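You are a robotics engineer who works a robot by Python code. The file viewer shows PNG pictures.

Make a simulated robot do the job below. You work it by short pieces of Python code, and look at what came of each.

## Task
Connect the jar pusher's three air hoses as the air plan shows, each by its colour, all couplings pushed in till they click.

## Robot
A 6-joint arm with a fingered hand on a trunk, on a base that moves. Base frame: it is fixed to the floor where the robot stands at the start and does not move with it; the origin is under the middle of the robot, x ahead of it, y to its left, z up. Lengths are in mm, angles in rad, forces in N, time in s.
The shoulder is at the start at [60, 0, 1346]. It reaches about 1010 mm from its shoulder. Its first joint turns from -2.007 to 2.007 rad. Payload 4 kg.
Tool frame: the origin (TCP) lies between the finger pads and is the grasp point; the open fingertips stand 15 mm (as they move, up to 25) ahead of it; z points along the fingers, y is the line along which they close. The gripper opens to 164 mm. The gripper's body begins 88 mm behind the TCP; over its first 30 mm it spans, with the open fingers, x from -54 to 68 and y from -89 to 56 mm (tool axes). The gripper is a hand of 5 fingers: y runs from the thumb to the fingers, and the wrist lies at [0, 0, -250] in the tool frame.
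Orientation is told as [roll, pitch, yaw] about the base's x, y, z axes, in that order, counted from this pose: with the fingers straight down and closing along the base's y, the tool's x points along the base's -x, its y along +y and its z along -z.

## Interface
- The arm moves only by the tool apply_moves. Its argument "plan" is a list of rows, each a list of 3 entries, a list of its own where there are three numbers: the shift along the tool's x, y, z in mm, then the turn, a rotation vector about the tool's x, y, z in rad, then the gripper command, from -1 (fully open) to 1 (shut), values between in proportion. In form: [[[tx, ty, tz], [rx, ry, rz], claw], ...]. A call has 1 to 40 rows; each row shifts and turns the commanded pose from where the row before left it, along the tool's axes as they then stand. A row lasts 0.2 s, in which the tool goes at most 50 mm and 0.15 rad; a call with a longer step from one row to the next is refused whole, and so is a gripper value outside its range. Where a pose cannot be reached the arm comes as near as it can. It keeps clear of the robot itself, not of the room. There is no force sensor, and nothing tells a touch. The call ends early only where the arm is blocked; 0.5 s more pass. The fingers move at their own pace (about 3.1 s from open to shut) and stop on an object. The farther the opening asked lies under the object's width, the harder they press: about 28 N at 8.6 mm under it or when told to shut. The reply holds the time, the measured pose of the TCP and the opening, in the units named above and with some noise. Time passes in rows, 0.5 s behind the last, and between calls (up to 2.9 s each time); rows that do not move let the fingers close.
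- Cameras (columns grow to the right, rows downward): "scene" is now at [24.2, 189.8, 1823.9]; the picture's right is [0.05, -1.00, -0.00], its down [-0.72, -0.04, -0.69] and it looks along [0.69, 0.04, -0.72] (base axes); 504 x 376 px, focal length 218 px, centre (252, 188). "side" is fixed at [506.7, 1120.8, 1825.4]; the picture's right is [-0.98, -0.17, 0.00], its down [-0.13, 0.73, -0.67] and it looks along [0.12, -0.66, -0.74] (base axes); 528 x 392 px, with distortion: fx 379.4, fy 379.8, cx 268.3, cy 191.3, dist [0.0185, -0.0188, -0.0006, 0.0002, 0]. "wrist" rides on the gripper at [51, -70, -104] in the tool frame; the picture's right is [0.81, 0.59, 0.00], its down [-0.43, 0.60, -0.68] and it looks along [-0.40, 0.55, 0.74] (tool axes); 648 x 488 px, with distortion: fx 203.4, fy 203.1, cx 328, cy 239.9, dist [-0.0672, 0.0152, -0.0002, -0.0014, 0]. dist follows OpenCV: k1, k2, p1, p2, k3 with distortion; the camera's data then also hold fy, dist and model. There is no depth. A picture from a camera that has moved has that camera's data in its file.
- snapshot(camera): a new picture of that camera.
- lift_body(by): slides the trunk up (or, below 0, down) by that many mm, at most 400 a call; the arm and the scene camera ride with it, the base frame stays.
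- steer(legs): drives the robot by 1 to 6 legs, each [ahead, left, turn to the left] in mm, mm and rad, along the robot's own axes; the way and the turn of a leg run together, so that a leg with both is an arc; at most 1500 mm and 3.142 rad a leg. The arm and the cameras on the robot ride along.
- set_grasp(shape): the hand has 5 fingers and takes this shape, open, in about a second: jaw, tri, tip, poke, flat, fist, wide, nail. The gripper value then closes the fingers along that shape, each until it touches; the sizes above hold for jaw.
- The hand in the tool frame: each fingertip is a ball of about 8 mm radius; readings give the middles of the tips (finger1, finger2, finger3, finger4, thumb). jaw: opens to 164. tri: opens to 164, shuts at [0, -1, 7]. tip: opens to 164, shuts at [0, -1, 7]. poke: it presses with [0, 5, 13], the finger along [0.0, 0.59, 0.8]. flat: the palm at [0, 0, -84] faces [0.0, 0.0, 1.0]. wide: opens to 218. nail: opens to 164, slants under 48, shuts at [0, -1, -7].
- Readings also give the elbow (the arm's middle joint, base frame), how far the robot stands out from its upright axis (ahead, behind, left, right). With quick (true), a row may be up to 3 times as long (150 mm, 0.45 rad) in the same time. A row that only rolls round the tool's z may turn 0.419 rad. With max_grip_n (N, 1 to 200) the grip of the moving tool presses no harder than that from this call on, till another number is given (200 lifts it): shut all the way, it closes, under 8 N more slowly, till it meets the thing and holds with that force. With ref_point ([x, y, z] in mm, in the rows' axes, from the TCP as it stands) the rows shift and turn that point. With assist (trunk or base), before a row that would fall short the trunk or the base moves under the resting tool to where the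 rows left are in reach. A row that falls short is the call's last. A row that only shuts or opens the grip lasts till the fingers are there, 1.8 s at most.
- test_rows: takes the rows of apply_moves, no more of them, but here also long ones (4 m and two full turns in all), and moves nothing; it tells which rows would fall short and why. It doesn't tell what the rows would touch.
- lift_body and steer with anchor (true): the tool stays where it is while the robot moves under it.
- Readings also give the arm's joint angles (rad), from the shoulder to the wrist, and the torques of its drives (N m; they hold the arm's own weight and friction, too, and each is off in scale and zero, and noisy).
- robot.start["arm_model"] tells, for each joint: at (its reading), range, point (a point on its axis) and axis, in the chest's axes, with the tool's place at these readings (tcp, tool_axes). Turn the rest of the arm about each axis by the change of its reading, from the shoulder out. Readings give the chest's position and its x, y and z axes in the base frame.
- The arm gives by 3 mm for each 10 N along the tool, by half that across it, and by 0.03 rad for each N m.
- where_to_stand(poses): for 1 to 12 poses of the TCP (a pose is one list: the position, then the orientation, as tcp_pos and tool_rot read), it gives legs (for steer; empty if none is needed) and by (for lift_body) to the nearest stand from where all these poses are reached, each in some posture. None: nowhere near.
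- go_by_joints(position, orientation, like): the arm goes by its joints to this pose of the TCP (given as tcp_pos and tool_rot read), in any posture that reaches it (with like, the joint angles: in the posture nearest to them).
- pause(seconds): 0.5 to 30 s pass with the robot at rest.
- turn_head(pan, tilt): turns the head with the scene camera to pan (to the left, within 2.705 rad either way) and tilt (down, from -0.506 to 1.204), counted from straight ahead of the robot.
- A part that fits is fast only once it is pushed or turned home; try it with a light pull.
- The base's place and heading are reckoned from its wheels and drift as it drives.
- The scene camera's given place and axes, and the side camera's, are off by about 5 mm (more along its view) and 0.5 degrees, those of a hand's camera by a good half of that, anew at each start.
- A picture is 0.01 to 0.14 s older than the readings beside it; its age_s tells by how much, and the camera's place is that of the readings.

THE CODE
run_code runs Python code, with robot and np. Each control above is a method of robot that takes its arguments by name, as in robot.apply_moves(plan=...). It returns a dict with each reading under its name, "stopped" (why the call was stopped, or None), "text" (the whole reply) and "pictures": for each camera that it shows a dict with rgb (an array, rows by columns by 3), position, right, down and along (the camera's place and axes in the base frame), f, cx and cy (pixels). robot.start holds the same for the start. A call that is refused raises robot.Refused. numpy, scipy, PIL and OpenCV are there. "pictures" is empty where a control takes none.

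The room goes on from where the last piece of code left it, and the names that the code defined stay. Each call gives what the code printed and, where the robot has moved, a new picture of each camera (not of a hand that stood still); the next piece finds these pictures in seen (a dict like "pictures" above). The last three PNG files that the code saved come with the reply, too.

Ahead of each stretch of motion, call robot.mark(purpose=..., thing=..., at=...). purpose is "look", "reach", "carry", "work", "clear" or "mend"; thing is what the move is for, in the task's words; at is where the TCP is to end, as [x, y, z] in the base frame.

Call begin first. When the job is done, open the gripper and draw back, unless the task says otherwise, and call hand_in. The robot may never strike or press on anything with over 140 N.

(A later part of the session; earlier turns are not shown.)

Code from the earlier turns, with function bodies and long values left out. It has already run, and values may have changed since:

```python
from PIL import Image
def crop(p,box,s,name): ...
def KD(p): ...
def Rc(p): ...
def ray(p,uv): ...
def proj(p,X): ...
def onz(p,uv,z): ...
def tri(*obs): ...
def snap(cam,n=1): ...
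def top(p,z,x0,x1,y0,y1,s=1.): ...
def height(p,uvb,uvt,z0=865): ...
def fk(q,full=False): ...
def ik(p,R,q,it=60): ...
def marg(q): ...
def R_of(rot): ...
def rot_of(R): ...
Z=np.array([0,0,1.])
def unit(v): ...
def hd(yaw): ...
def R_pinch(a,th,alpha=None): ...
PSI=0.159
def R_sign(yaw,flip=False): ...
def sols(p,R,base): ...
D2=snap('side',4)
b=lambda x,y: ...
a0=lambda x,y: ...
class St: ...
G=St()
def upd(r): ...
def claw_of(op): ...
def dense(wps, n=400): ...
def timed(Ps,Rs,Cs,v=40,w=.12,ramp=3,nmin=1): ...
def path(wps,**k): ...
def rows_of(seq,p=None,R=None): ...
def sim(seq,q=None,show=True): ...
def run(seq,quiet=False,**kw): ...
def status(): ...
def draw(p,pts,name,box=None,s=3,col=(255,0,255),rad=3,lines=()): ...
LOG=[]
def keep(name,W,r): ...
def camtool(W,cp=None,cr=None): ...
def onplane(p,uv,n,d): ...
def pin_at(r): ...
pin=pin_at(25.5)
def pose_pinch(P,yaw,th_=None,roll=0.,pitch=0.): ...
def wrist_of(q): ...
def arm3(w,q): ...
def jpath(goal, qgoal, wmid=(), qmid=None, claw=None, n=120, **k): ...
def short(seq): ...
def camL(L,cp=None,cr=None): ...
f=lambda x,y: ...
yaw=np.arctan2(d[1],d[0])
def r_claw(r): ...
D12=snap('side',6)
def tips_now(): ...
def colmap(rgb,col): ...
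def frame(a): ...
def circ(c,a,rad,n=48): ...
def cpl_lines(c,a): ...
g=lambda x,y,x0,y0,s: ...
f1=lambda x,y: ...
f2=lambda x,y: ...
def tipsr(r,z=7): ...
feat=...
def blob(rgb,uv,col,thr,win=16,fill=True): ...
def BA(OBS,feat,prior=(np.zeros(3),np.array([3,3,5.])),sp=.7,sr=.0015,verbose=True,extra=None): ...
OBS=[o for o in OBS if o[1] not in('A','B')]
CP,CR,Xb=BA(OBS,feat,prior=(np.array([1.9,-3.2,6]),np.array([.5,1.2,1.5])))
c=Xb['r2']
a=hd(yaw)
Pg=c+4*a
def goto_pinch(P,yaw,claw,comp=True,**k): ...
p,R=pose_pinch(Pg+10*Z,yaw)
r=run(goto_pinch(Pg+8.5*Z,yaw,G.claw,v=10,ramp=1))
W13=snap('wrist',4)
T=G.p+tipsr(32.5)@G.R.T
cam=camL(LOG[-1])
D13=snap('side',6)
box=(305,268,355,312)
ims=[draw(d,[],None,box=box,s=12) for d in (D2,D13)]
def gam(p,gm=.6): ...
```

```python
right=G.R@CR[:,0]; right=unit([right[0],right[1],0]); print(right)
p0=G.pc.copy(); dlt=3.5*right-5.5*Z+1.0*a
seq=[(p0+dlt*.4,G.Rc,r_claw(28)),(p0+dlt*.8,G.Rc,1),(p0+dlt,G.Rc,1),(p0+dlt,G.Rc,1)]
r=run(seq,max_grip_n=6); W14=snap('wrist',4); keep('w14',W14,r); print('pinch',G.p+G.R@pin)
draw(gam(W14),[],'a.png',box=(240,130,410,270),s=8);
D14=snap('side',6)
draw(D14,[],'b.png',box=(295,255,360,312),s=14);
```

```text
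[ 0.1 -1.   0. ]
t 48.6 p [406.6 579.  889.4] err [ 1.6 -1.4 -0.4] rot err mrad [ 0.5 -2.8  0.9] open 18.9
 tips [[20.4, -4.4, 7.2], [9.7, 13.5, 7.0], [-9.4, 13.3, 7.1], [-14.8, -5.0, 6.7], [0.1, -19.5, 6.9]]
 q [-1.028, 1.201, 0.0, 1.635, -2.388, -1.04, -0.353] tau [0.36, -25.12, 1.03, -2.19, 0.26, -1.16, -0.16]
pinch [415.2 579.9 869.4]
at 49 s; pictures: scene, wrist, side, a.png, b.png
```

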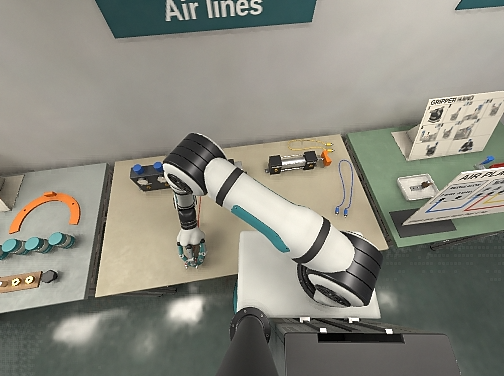

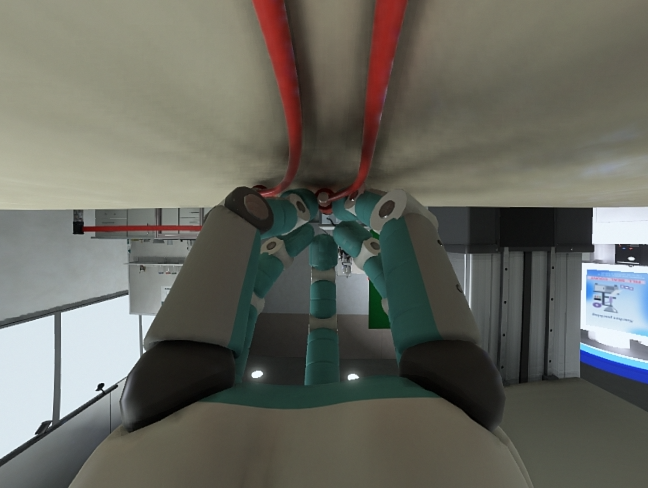

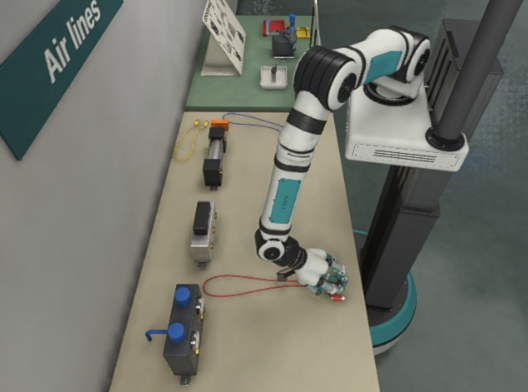

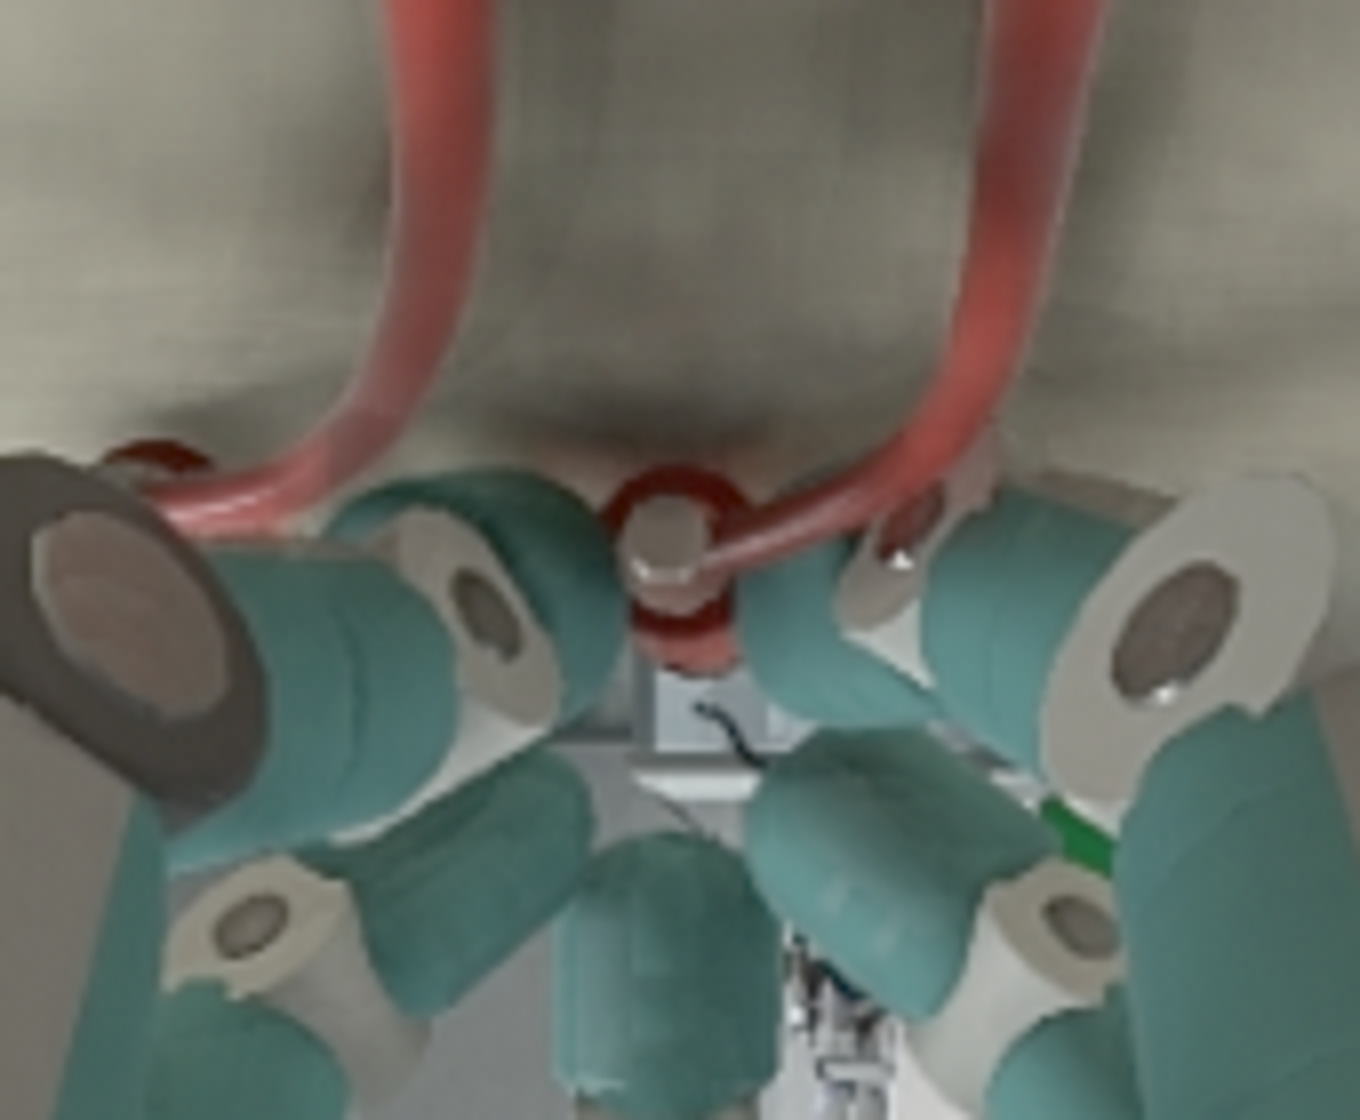

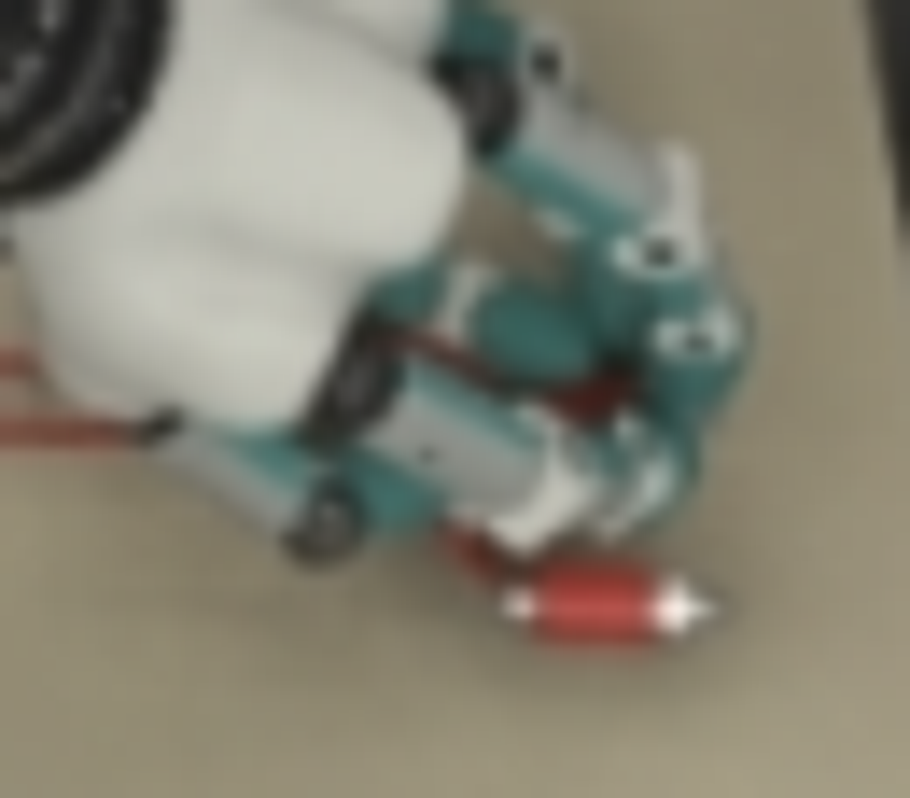

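```python
robot.mark(purpose='carry',thing='red hose coupling to the pusher port BACK',at=[815,65,925])
r=run([(G.pc,G.Rc,1)],max_grip_n=25); W15=snap('wrist',3); keep('w15',W15,r)
r=run(path([(G.pc+25*Z,G.Rc,1)],v=9,ramp=1)); W16=snap('wrist',4); keep('w16',W16,r); print('pinch',G.p+G.R@pin)
Image.fromarray(np.hstack([draw(gam(w),[],None,box=(293,170,353,250),s=8) for w in (W14,W15,W16)])).save('a.png')
D16=snap('side',6)
draw(D16,[],'b.png',box=(295,255,360,312),s=14);
```

```text
t 49.5 p [406.7 579.  889.7] err [ 1.7 -1.4 -0.1] rot err mrad [ 0.5 -2.8  0.9] open 0.0
 tips [[17.8, 0.3, 12.4], [5.8, 6.4, 11.5], [-5.6, 8.0, 11.6], [-7.9, -3.1, 10.9], [-0.4, -11.7, 10.2]]
 q [-1.028, 1.201, 0.0, 1.635, -2.388, -1.04, -0.351] tau [0.53, -24.4, 0.8, -2.39, -0.03, -0.99, -0.16]
t 50.9 p [406.2 579.1 916.6] err [ 1.2 -1.3  1.8] rot err mrad [ 0.5 -2.8  0.9] open 0.0
 tips [[15.2, 0.7, 9.9], [2.0, 1.0, 8.4], [-4.6, 7.6, 10.3], [-7.2, -2.8, 11.0], [-0.2, -11.1, 8.8]]
 q [-1.03, 1.133, 0.0, 1.686, -2.393, -1.051, -0.339] tau [0.21, -24.09, 1.24, -3.0, 0.17, -1.22, -0.23]
pinch [414.8 580.  896.6]
at 51 s; pictures: scene, wrist, side, a.png, b.png
```

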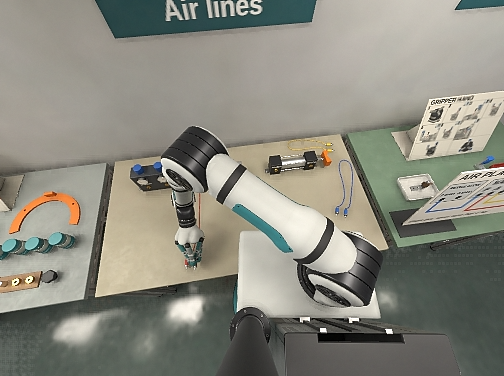

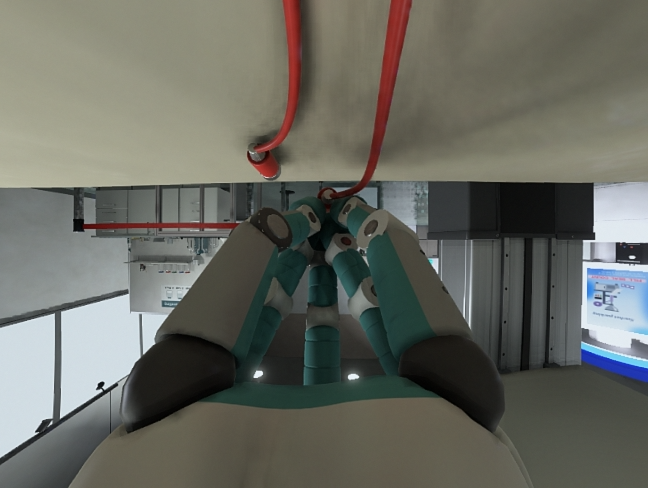

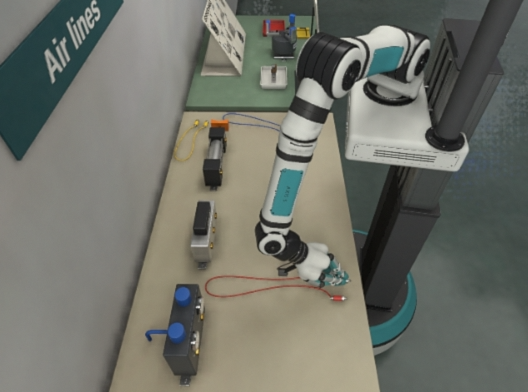

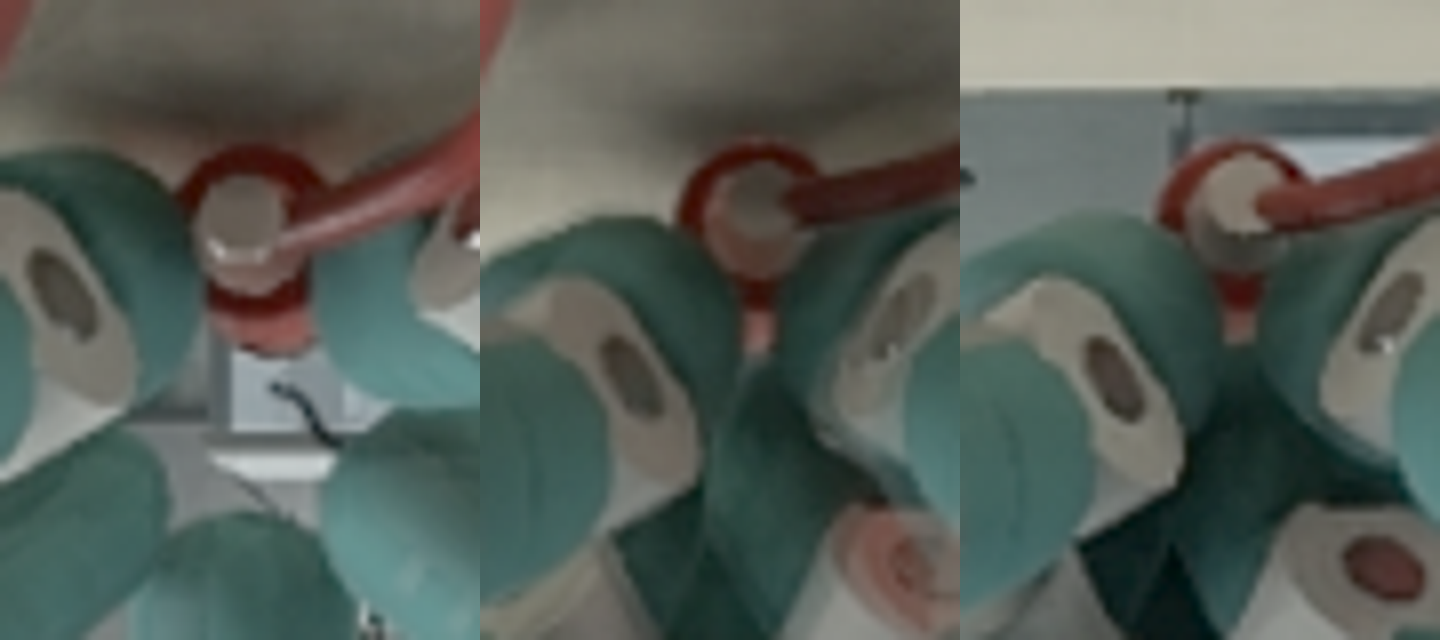

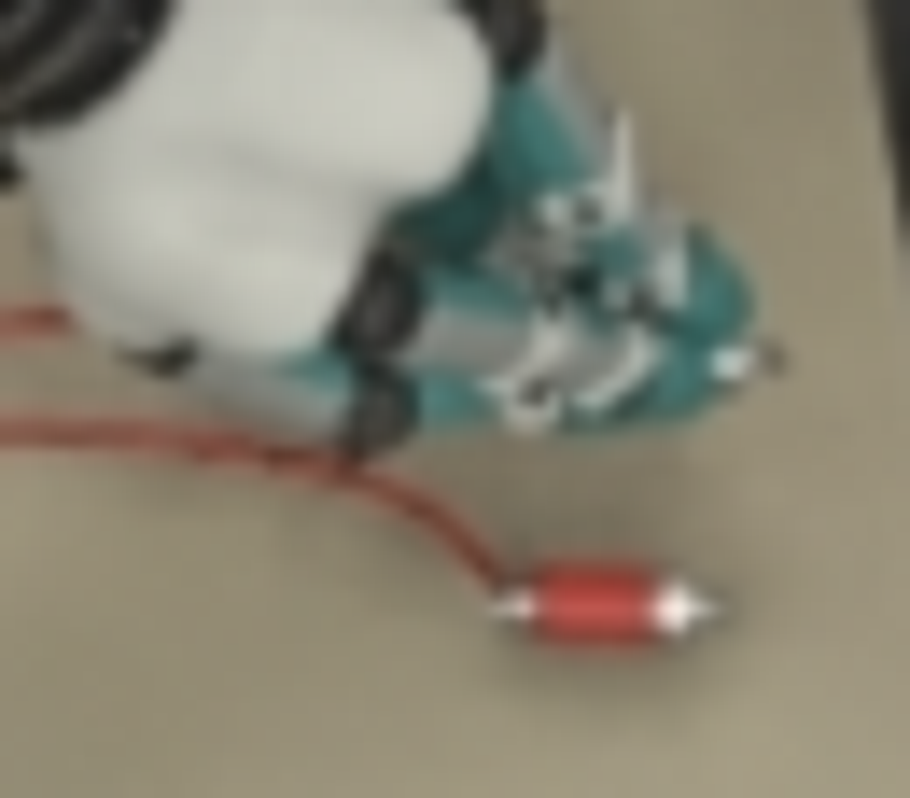

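```python
U=hd(PSI); Vl=hd(PSI+np.pi/2)
sock=dict(BACK=np.array([844,70.5,905.]),PUSH=np.array([818,239.6,904.]))
goal=pose_pinch(sock['BACK']-85*U+55*Z,PSI)
w0=G.pc-250*G.Rc[:,2]
seq=jpath(goal,[.39,1.,2.15,-.54,-.85,-.64],wmid=[w0+[15,-40,55],(625,300,1150)],v=38,w=.13)
Q=sim(seq)
for i,((p,R,c_),q) in enumerate(zip(seq,Q[1:])):
    if i%3==0: print(i,p,'cam',p+R@CP,q.round(2).tolist())
print(short(seq))
```

```text
rows 29 end q [ 0.51  0.82  2.4  -0.63 -0.9  -0.69] min margins [0.92 1.13 0.14 0.47 0.36 2.32] max step [0.07 0.07 0.07 0.1  0.01 0.02]
0 [405.9 582.9 923.6] cam [534.8 591.  924.8] [-1.02, 1.11, 1.7, -2.37, -1.05, -0.34]
3 [417.8 596.1 981.3] cam [544.2 570.2 976.3] [-0.94, 0.96, 1.88, -2.15, -1.04, -0.39]
6 [ 444.8  579.1 1002.5] cam [552.7 509.5 988.3] [-0.8, 0.88, 2.07, -1.89, -1.01, -0.44]
9 [ 494.6  548.6 1010.3] cam [568.8 444.3 993.4] [-0.63, 0.84, 2.21, -1.66, -0.99, -0.48]
12 [ 560.3  505.6 1008.9] cam [590.6 381.  993.9] [-0.44, 0.82, 2.31, -1.46, -0.97, -0.52]
15 [ 631.1  443.7 1002.4] cam [613.3 316.2 991.8] [-0.24, 0.81, 2.38, -1.26, -0.96, -0.56]
18 [694.7 357.8 994.2] cam [631.5 245.3 988.9] [-0.03, 0.81, 2.42, -1.07, -0.94, -0.6]
21 [739.8 257.5 987. ] cam [642.1 173.1 985.9] [0.17, 0.81, 2.43, -0.91, -0.92, -0.63]
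24 [764.  150.1 982.1] cam [644.7 100.6 983.4] [0.36, 0.82, 2.42, -0.75, -0.91, -0.66]
27 [768.7  67.6 980.1] cam [641.4  46.  981.9] [0.49, 0.82, 2.4, -0.64, -0.9, -0.68]
every row is in reach
at 51 s; pictures: scene, wrist, side
```

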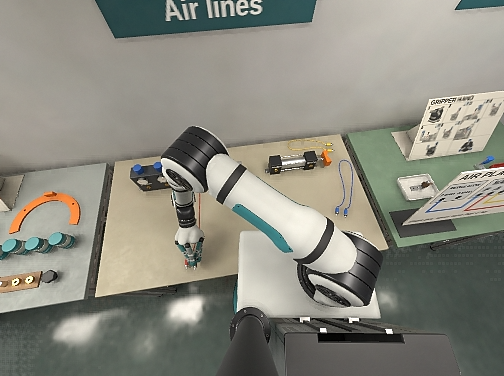

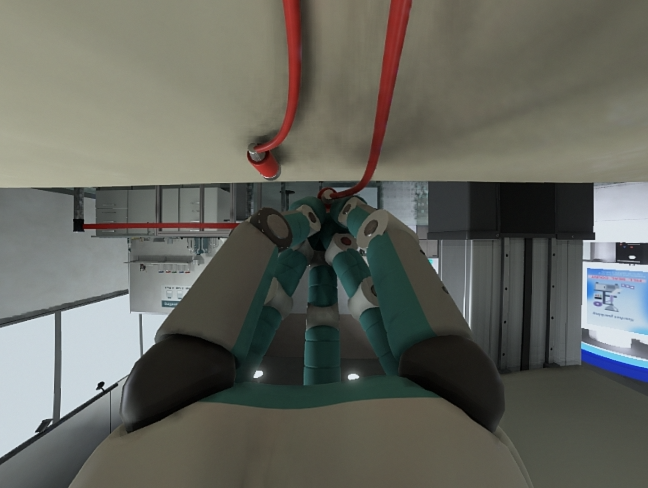

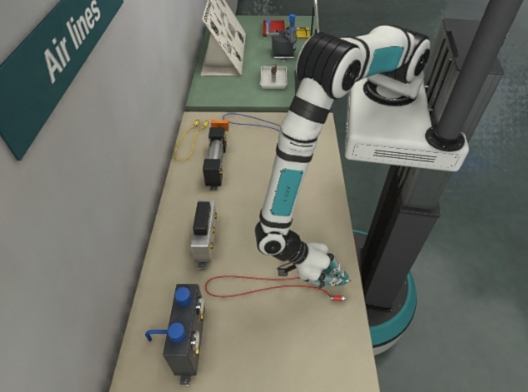

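```python
r=run(seq); W17=snap('wrist',4); keep('w17',W17,r); print('pinch',G.p+G.R@pin)
draw(gam(W17,.7),[],'a.png',box=(250,90,400,240),s=7);
Image.fromarray(np.hstack([draw(gam(w),[],None,box=(305,175,350,225),s=14) for w in (W16,W17)])).save('b.png')
D17=snap('side',6)
draw(D17,[],'c.png',box=(190,85,300,165),s=10);
```

```text
t 57.8 p [769.5  57.1 980.7] err [ 0.9 -1.3  0.7] rot err mrad [-1.4 -3.2 -1.8] open 0.0
 tips [[13.0, -0.9, 9.1], [1.4, 0.2, 7.8], [-5.2, 5.8, 11.0], [-7.1, -3.4, 11.1], [0.1, -9.9, 8.3]]
 q [0.497, 0.822, 0.0, 2.403, -0.614, -0.909, -0.695] tau [0.37, -18.33, 0.87, -0.61, 0.0, -1.13, -0.18]
pinch [761.1  55.7 960.7]
at 62 s; pictures: scene, wrist, side, a.png, b.png, c.png
```

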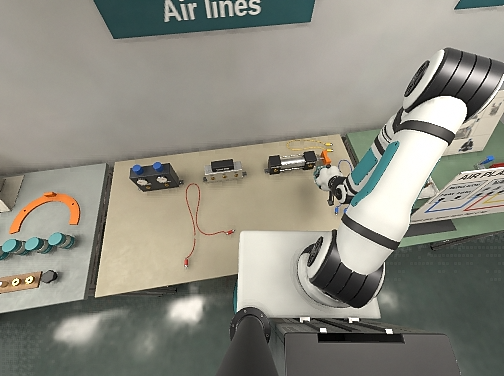

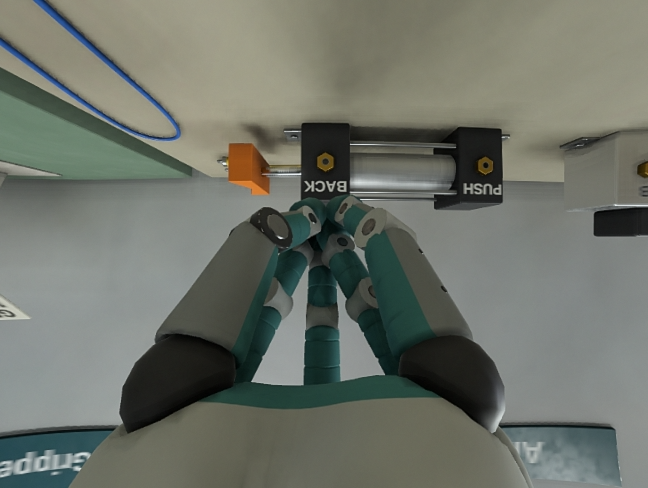

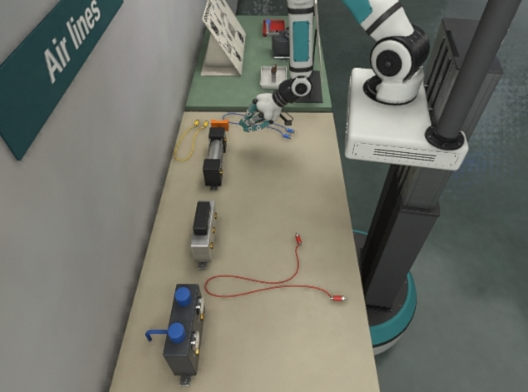

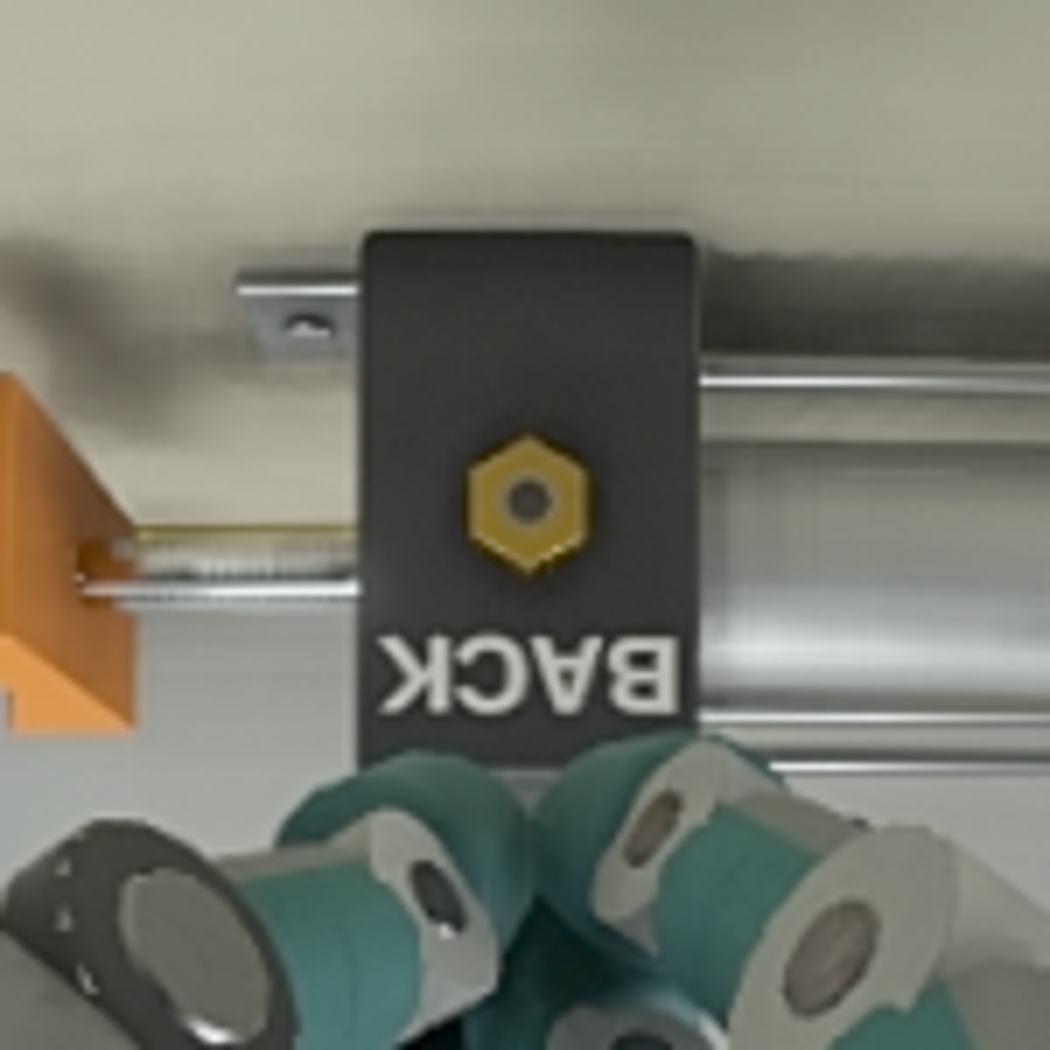

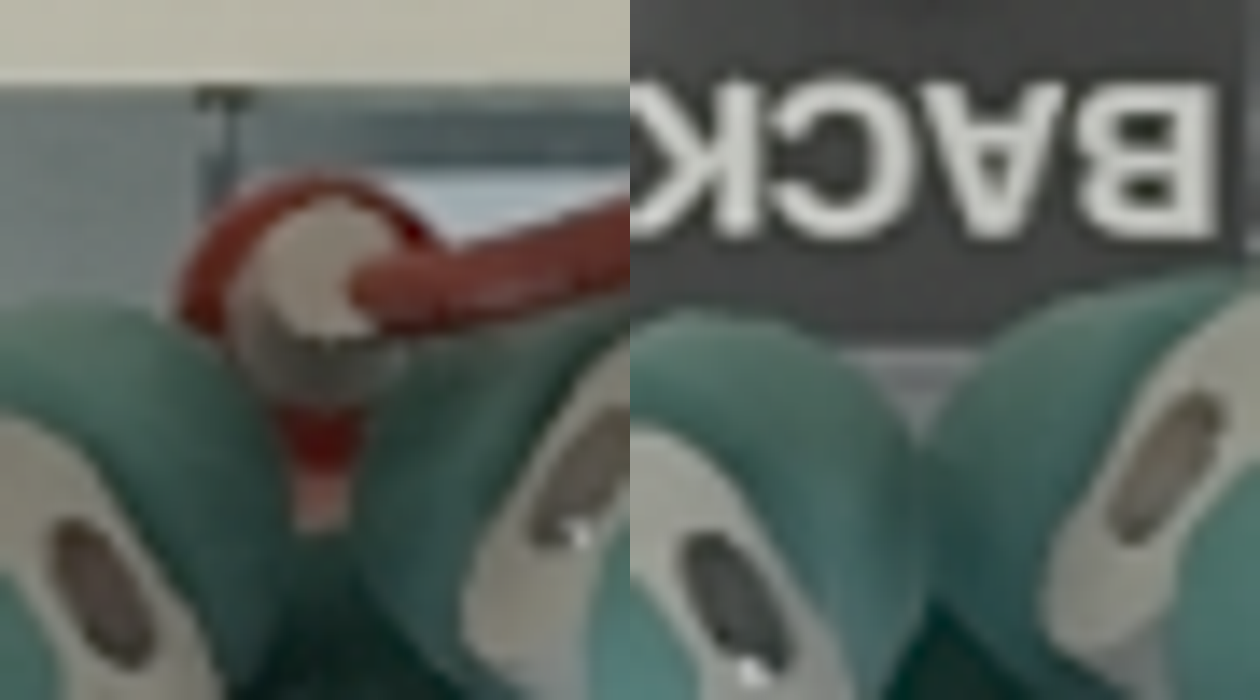

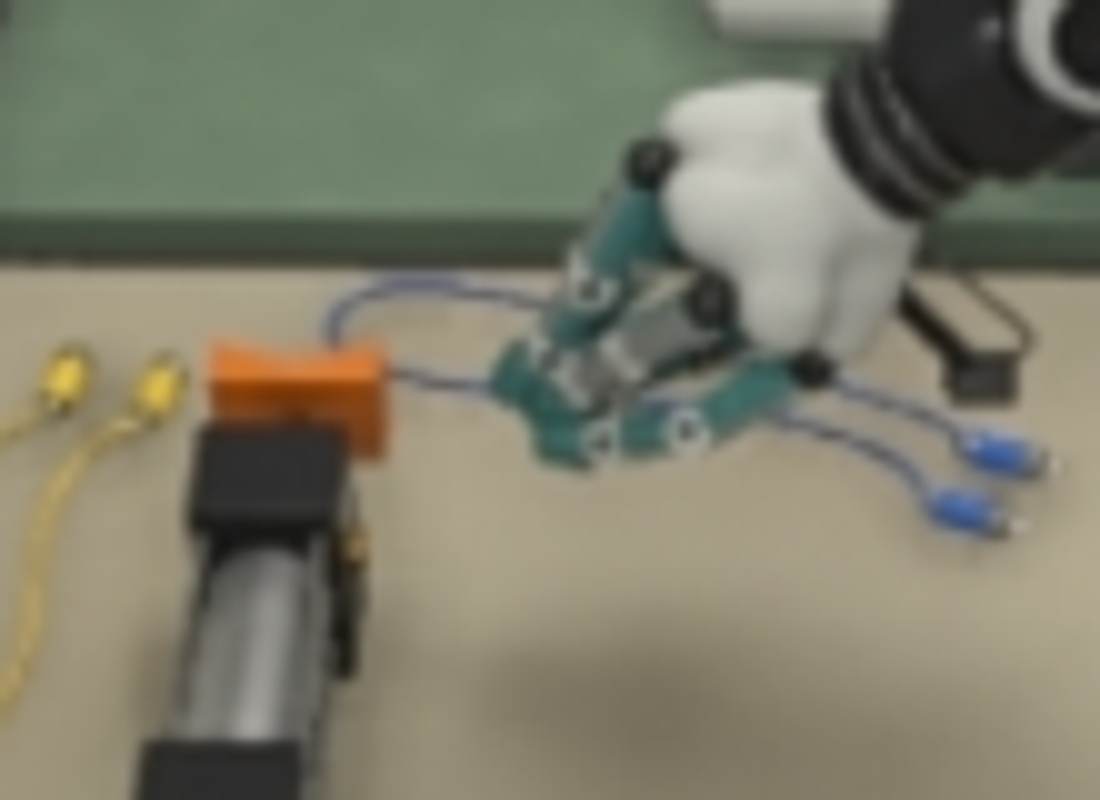

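```python
S17=snap('scene',6)
draw(D17,[],'a.png',box=(270,222,360,312),s=10);
draw(S17,[],'b.png',box=(170,210,250,275),s=12);
draw(gam(W17,.7),[],'c.png',box=(430,110,648,245),s=6);
for cam,uvs in ((D17,[(298.5,239),(336,299)]),(S17,[(229.5,232),(186,263)])):
    print([onz(cam,blob(cam['rgb'],uv,'red',.2,win=8) if cam is D17 else uv,868) for uv in uvs])
```

```text
Traceback (most recent call last):
  File "code41", line 7, in <module>
    print([onz(cam,blob(cam['rgb'],uv,'red',.2,win=8) if cam is D17 else uv,868) for uv in uvs])
           ~~~^^^^^^^^^^^^^^^^^^^^^^^^^^^^^^^^^^^^^^^^^^^^^^^^^^^^^^^^^^^^^^^^^^
  File "code2", line 19, in onz
    o,d=ray(p,uv); return o+d*(z-o[2])/d[2]
        ~~~^^^^^^
  File "code2", line 12, in ray
    q=cv2.undistortPointsIter(np.array([[uv]],float),K,D,None,None,(3,100,1e-9))[0,0]
      ~~~~~~~~~~~~~~~~~~~~~~~^^^^^^^^^^^^^^^^^^^^^^^^^^^^^^^^^^^^^^^^^^^^^^^^^^^
cv2.error: OpenCV(4.12.0) /io/opencv/modules/calib3d/src/undistort.dispatch.cpp:538: error: (-215:Assertion failed) npoints >= 0 && src.isContinuous() && (depth == CV_32F || depth == CV_64F) in function 'undistortPoints'
at 65 s; pictures: a.png, b.png, c.png
```

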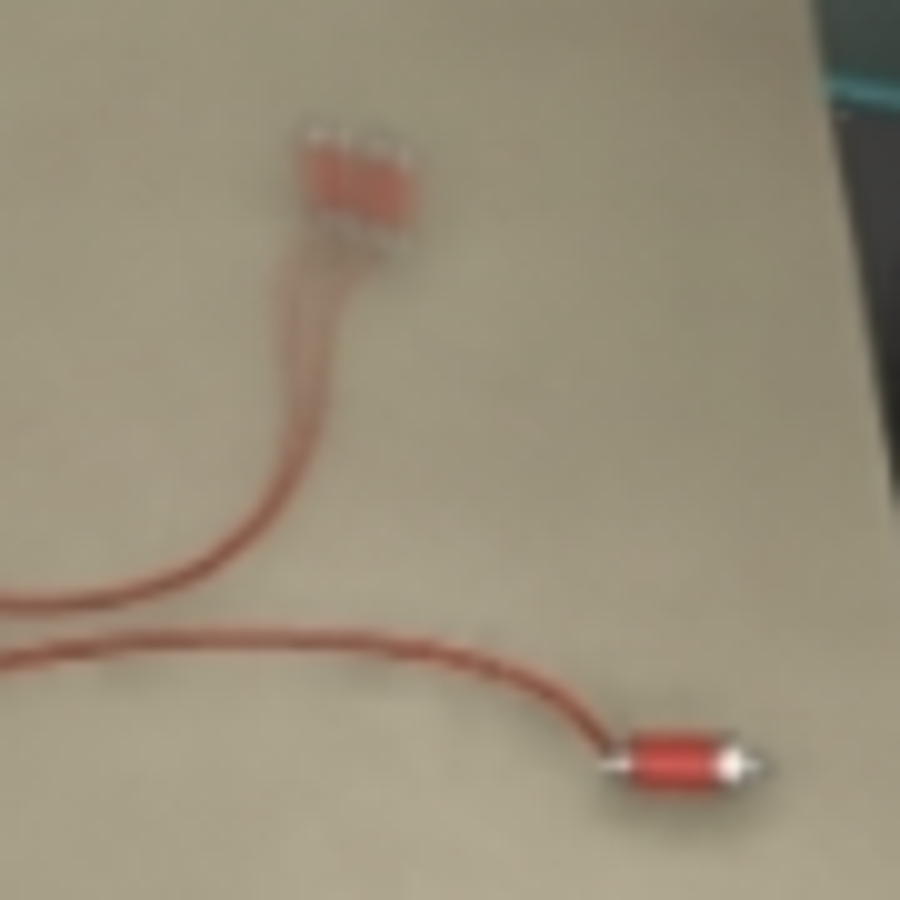

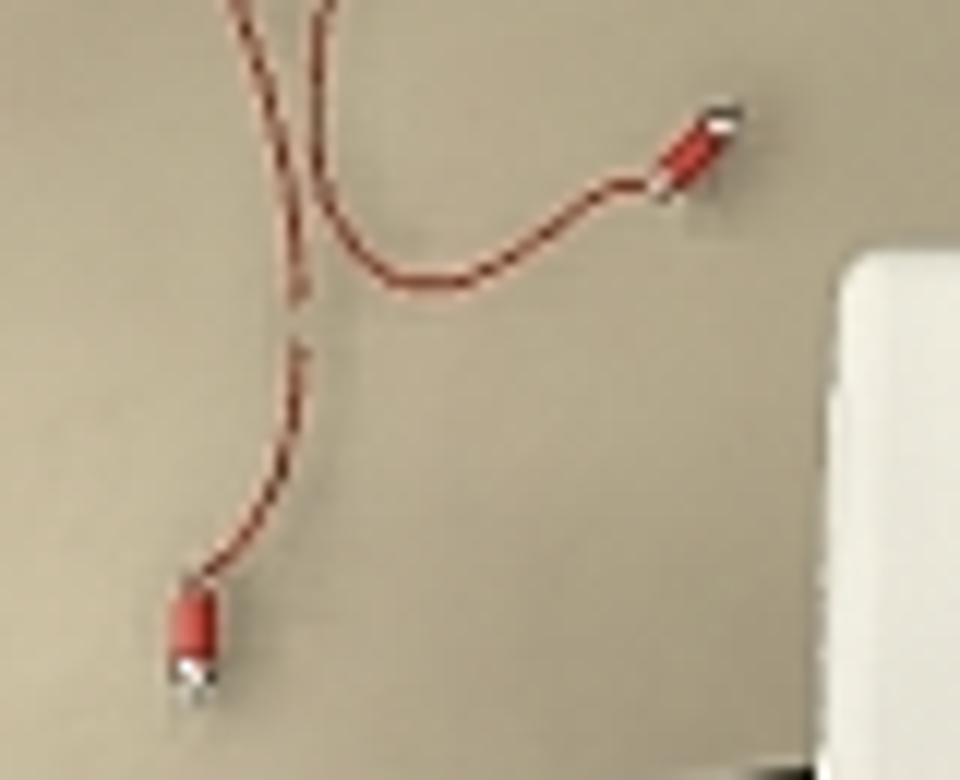

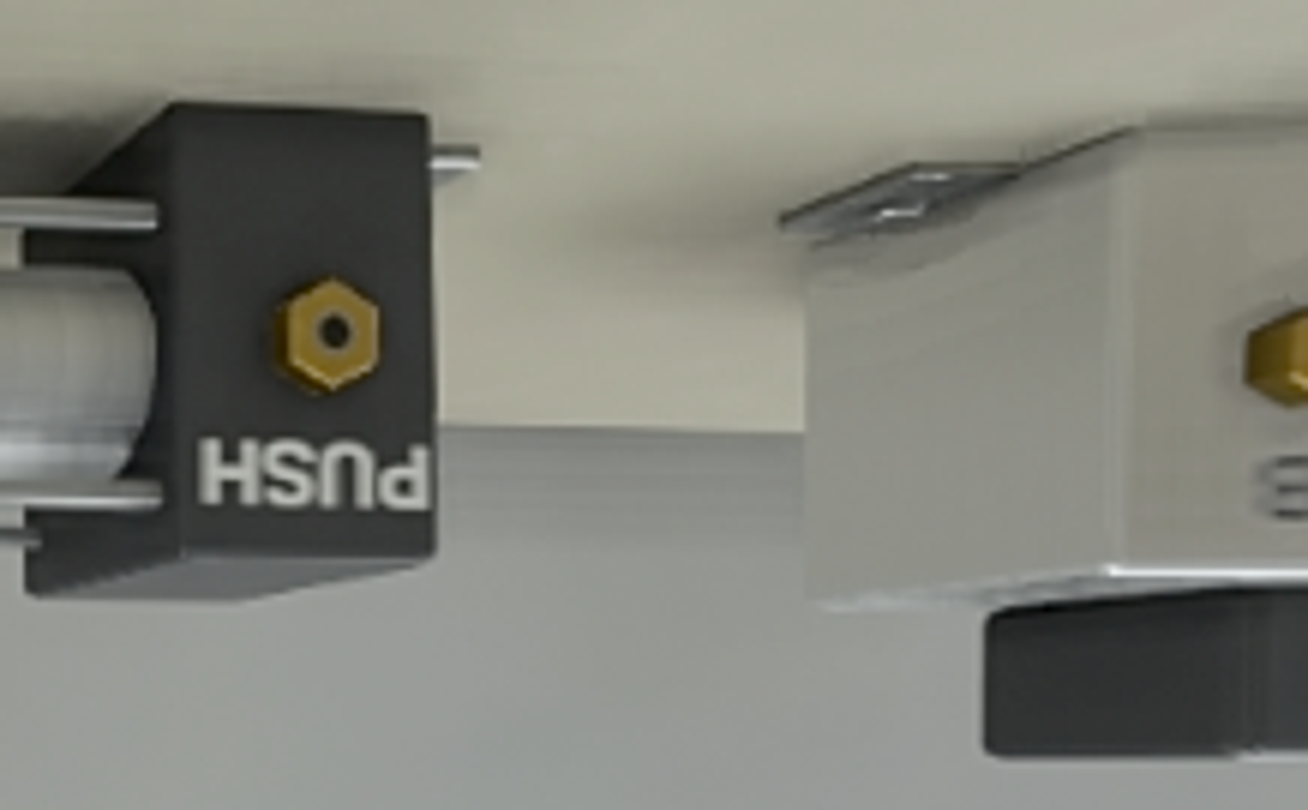

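```python
ims=[]
for i in range(4):
    d=snap('side',2); ims.append(draw(d,[],None,box=(275,215,325,285),s=6))
Image.fromarray(np.hstack(ims)).save('a.png')
S17=snap('scene',3);D17=snap('side',3)
draw(S17,[],'b.png',box=(170,200,250,275),s=12);
```

```text
at 65 s; pictures: a.png, b.png
```

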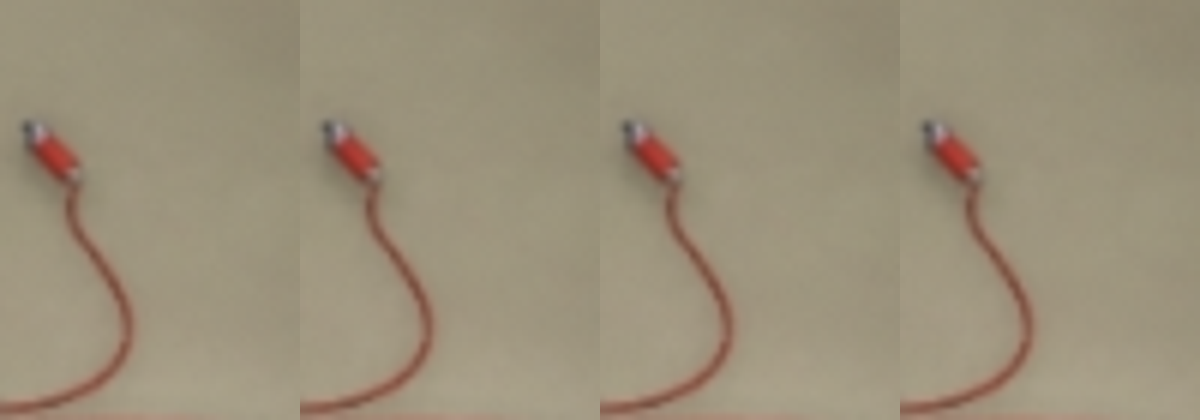

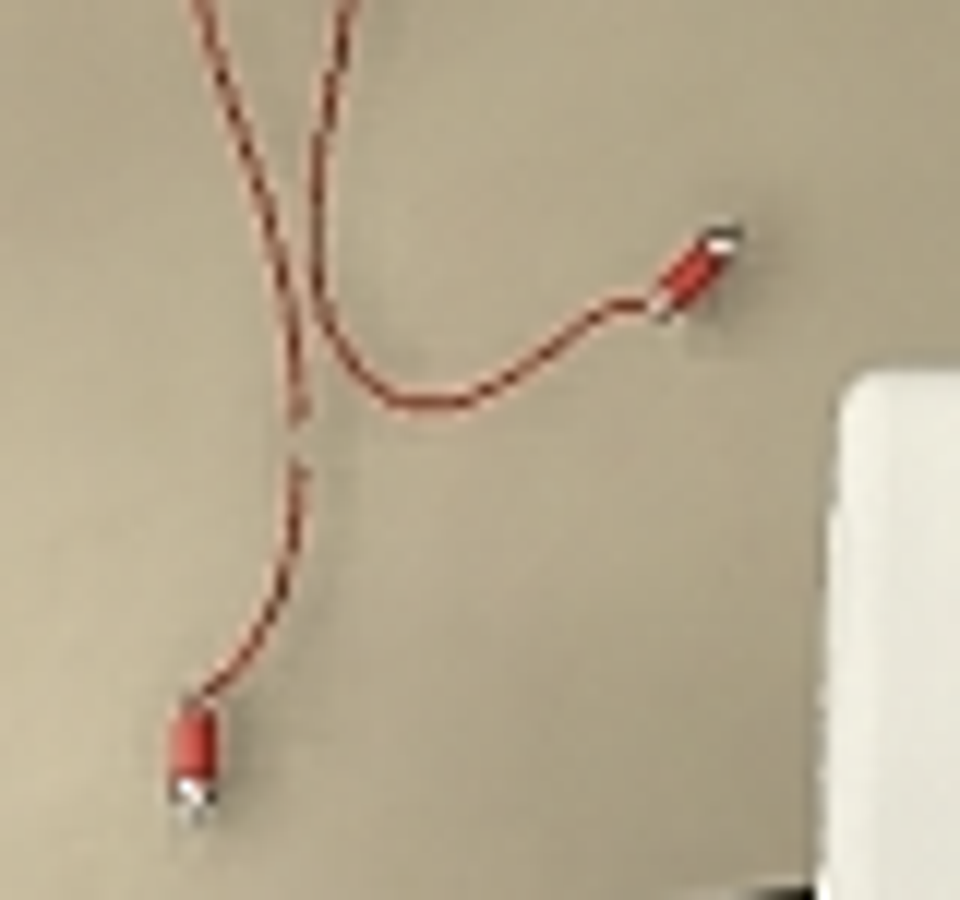

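```python
zc=868
A_=[onz(D17,g(*q,275,215,6),872) for q in [(76,178),(57,157),(28,128)]]
B_=[onz(S17,g(*q,170,200,12),872) for q in [(655,308),(690,277),(735,232)]]
print(A_,B_, 'red1 side',onz(D17,(336.1,299.1),872),'scene',onz(S17,g(194,742,170,200,12),872),'wrist',Xb['r1']+11.5*hd(np.pi+.09))
off=(Xb['r1']+11.5*hd(np.pi+.09))-onz(D17,(336.1,299.1),872)
d=(A_[2]-A_[0])+(B_[2]-B_[0]); yaw=np.arctan2(d[1],d[0]); a=hd(yaw); c=A_[1]+off-11.5*a; print(c,yaw)
goal=pose_pinch(c+4*a-15*a+95*Z,yaw)
print('wrist',goal[0]-250*goal[1][:,2])
with np.printoptions(precision=2): print(sols(*goal,G.cp))
```

```text
[array([563. , 466.7, 872. ]), array([574.3, 455.7, 872. ]), array([591.5, 440.5, 872. ])] [array([564.7, 474.5, 872. ]), array([576.4, 462.3, 872. ]), array([593.6, 446.5, 872. ])] red1 side [408.6 619.8 872. ] scene [413.4 622.3 872. ] wrist [404.2 622.1 867.1]
[561.6 465.9 867.1] -0.756543809702758
wrist [ 424.7  595.  1149.4]
[array([-1.35,  0.9 ,  2.  , -0.87,  0.98,  2.26]), array([-1.35,  0.9 ,  2.  ,  2.27, -0.98, -0.89])]
at 65 s; pictures: none, as the robot has not moved
```

```python
goal=pose_pinch(c+4*a-10*a+85*Z,yaw)
seq=jpath(goal,[-1.35,.9,2.,2.27,-.98,-.89],wmid=[(590,200,1175),(560,450,1165)],claw=r_claw(31),v=45,w=.14)
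Q=sim(seq)
for i,((p,R,c_),q) in enumerate(zip(seq,Q[1:])):
    if i%3==0: print(i,p,'cam',p+R@CP,q.round(2).tolist())
# open in few clear steps
seq=[(p,R,1. if i<2 else r_claw(31)) for i,(p,R,c_) in enumerate(seq)]
t=short(seq); print(t)
if t.startswith('every'):
    robot.mark(purpose='mend',thing='red hose coupling that slipped out',at=pose_pinch(c+4*a,yaw)[0].tolist())
    r=run(seq,max_grip_n=200); W18=snap('wrist',3); keep('w18',W18,r); print('pinch',G.p+G.R@pin)
    draw(camL(LOG[-1]),[],'a.png',box=(280,30,370,130),s=10,col=(0,255,255),lines=cpl_lines(c,a));
```

```text
rows 16 end q [-1.35  0.92  1.99  2.25 -0.97 -0.87] min margins [0.61 1.03 0.04 0.61 0.44 2.13] max step [0.21 0.03 0.09 0.26 0.01 0.02]
0 [769.   68.9 982.1] cam [640.8  52.8 984.8] [0.45, 0.81, 2.42, -0.55, -0.91, -0.7]
3 [ 771.8  162.7 1002.4] cam [ 642.7  160.4 1007.2] [-0.01, 0.72, 2.52, 0.04, -0.92, -0.73]
6 [ 777.6  289.2 1021.6] cam [ 649.5  303.  1012.7] [-0.57, 0.73, 2.42, 0.76, -0.94, -0.78]
9 [ 733.3  389.4 1020.6] cam [ 618.2  446.  1005.4] [-0.96, 0.81, 2.18, 1.52, -0.95, -0.83]
12 [621.8 443.2 988.7] cam [521.8 525.  984.3] [-1.24, 0.88, 2.05, 2.04, -0.97, -0.86]
15 [563.5 464.1 972.2] cam [471.  554.2 973.9] [-1.35, 0.92, 1.99, 2.25, -0.97, -0.87]
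every row is in reach
t 69.1 p [564.8 463.4 971.3] err [ 1.3 -0.7 -0.9] rot err mrad [ 3.2 -0.1 -3.6] open 45.7
 tips [[30.1, -10.2, 5.9], [17.7, 24.8, 7.6], [-17.5, 24.4, 7.0], [-29.6, -9.4, 6.0], [-1.0, -30.5, 6.9]]
 q [-1.337, 0.913, 0.0, 2.004, 2.239, -0.962, -0.86] tau [0.59, -22.26, 1.26, -1.36, -0.24, -1.04, -0.14]
pinch [558.6 469.4 951.3]
at 69 s; pictures: scene, wrist, side, a.png
```

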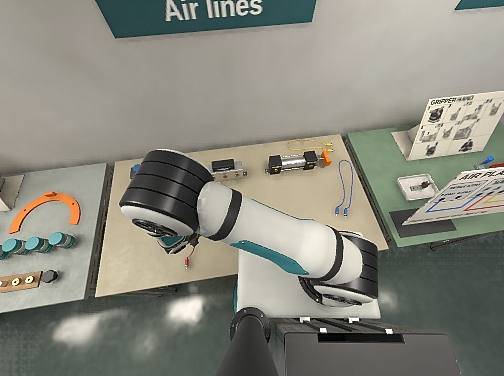

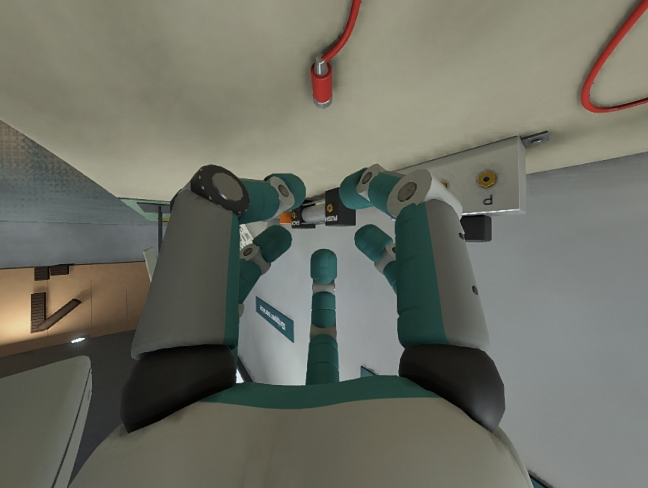

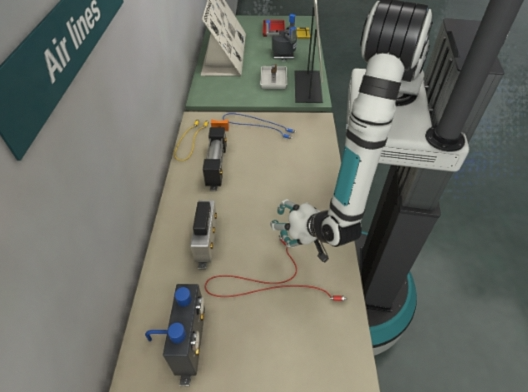

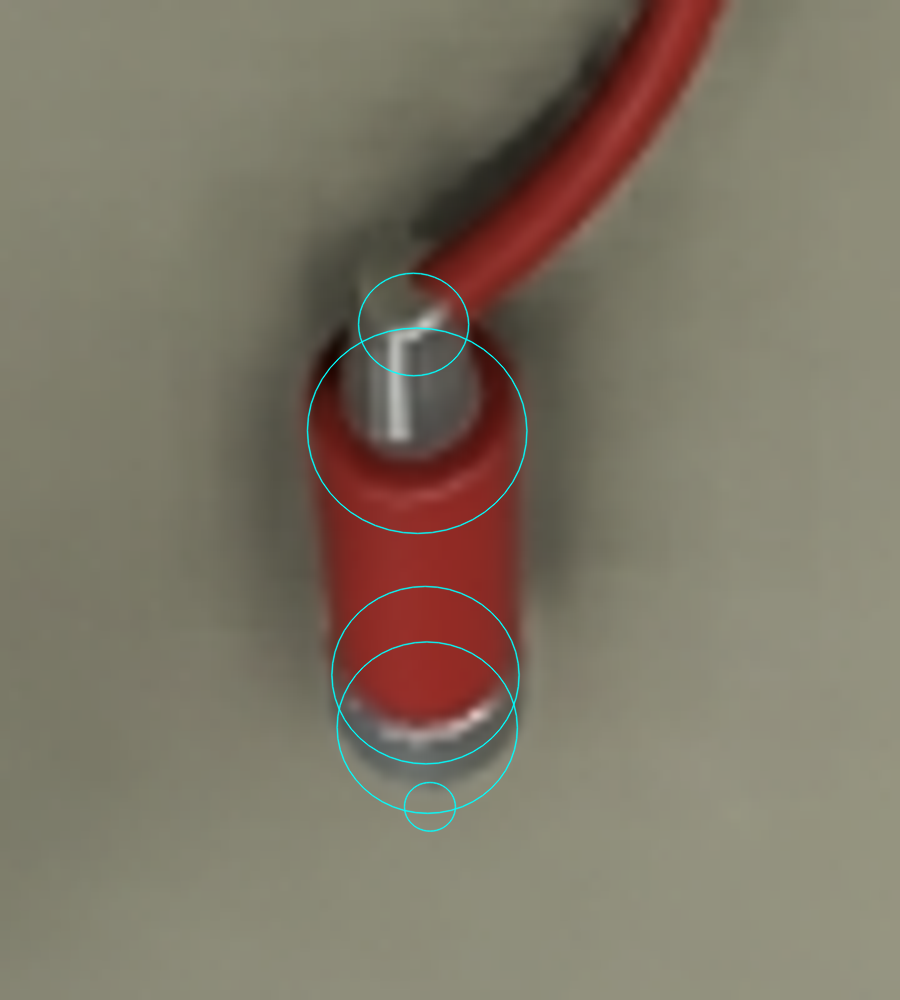

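```python
La=LOG[-1]; oa=[g(411,394,280,30,10),g(421,640,280,30,10)]
X=[onz(camL(La),q,867.3) for q in oa]; d=X[1]-X[0]; print(X,np.linalg.norm(d),np.arctan2(d[1],d[0]))
c=X[0]; yaw=np.arctan2(d[1],d[0]); a=hd(yaw)
r=run(goto_pinch(c+3*a+28*Z,yaw,G.claw,v=22,ramp=2)); W19=snap('wrist',3); keep('w19',W19,r); print('pinch',G.p+G.R@pin)
Lb=LOG[-1]
draw(camL(Lb),[],'a.png',box=(295,115,355,195),s=12,col=(0,255,255),lines=cpl_lines(c,a));
draw(gam(W19,.7),[],'b.png',box=(295,115,355,195),s=12);
```

```text
[array([559.2, 467.7, 867.3]), array([575.3, 452.6, 867.3])] 22.097910692371617 -0.7532487389787426
t 70.6 p [569.4 459.8 917.5] err [ 3.  -0.7  1.3] rot err mrad [-1.4 -1.4  2.4] open 45.7
 tips [[30.1, -10.2, 5.9], [17.7, 24.8, 7.6], [-17.5, 24.4, 7.0], [-29.6, -9.4, 6.0], [-1.0, -30.5, 6.9]]
 q [-1.332, 1.063, 0.0, 1.923, 2.189, -0.922, -0.794] tau [0.61, -22.66, 1.06, -1.08, -0.24, -1.05, -0.15]
pinch [563.1 465.6 897.5]
at 71 s; pictures: scene, wrist, side, a.png, b.png
```

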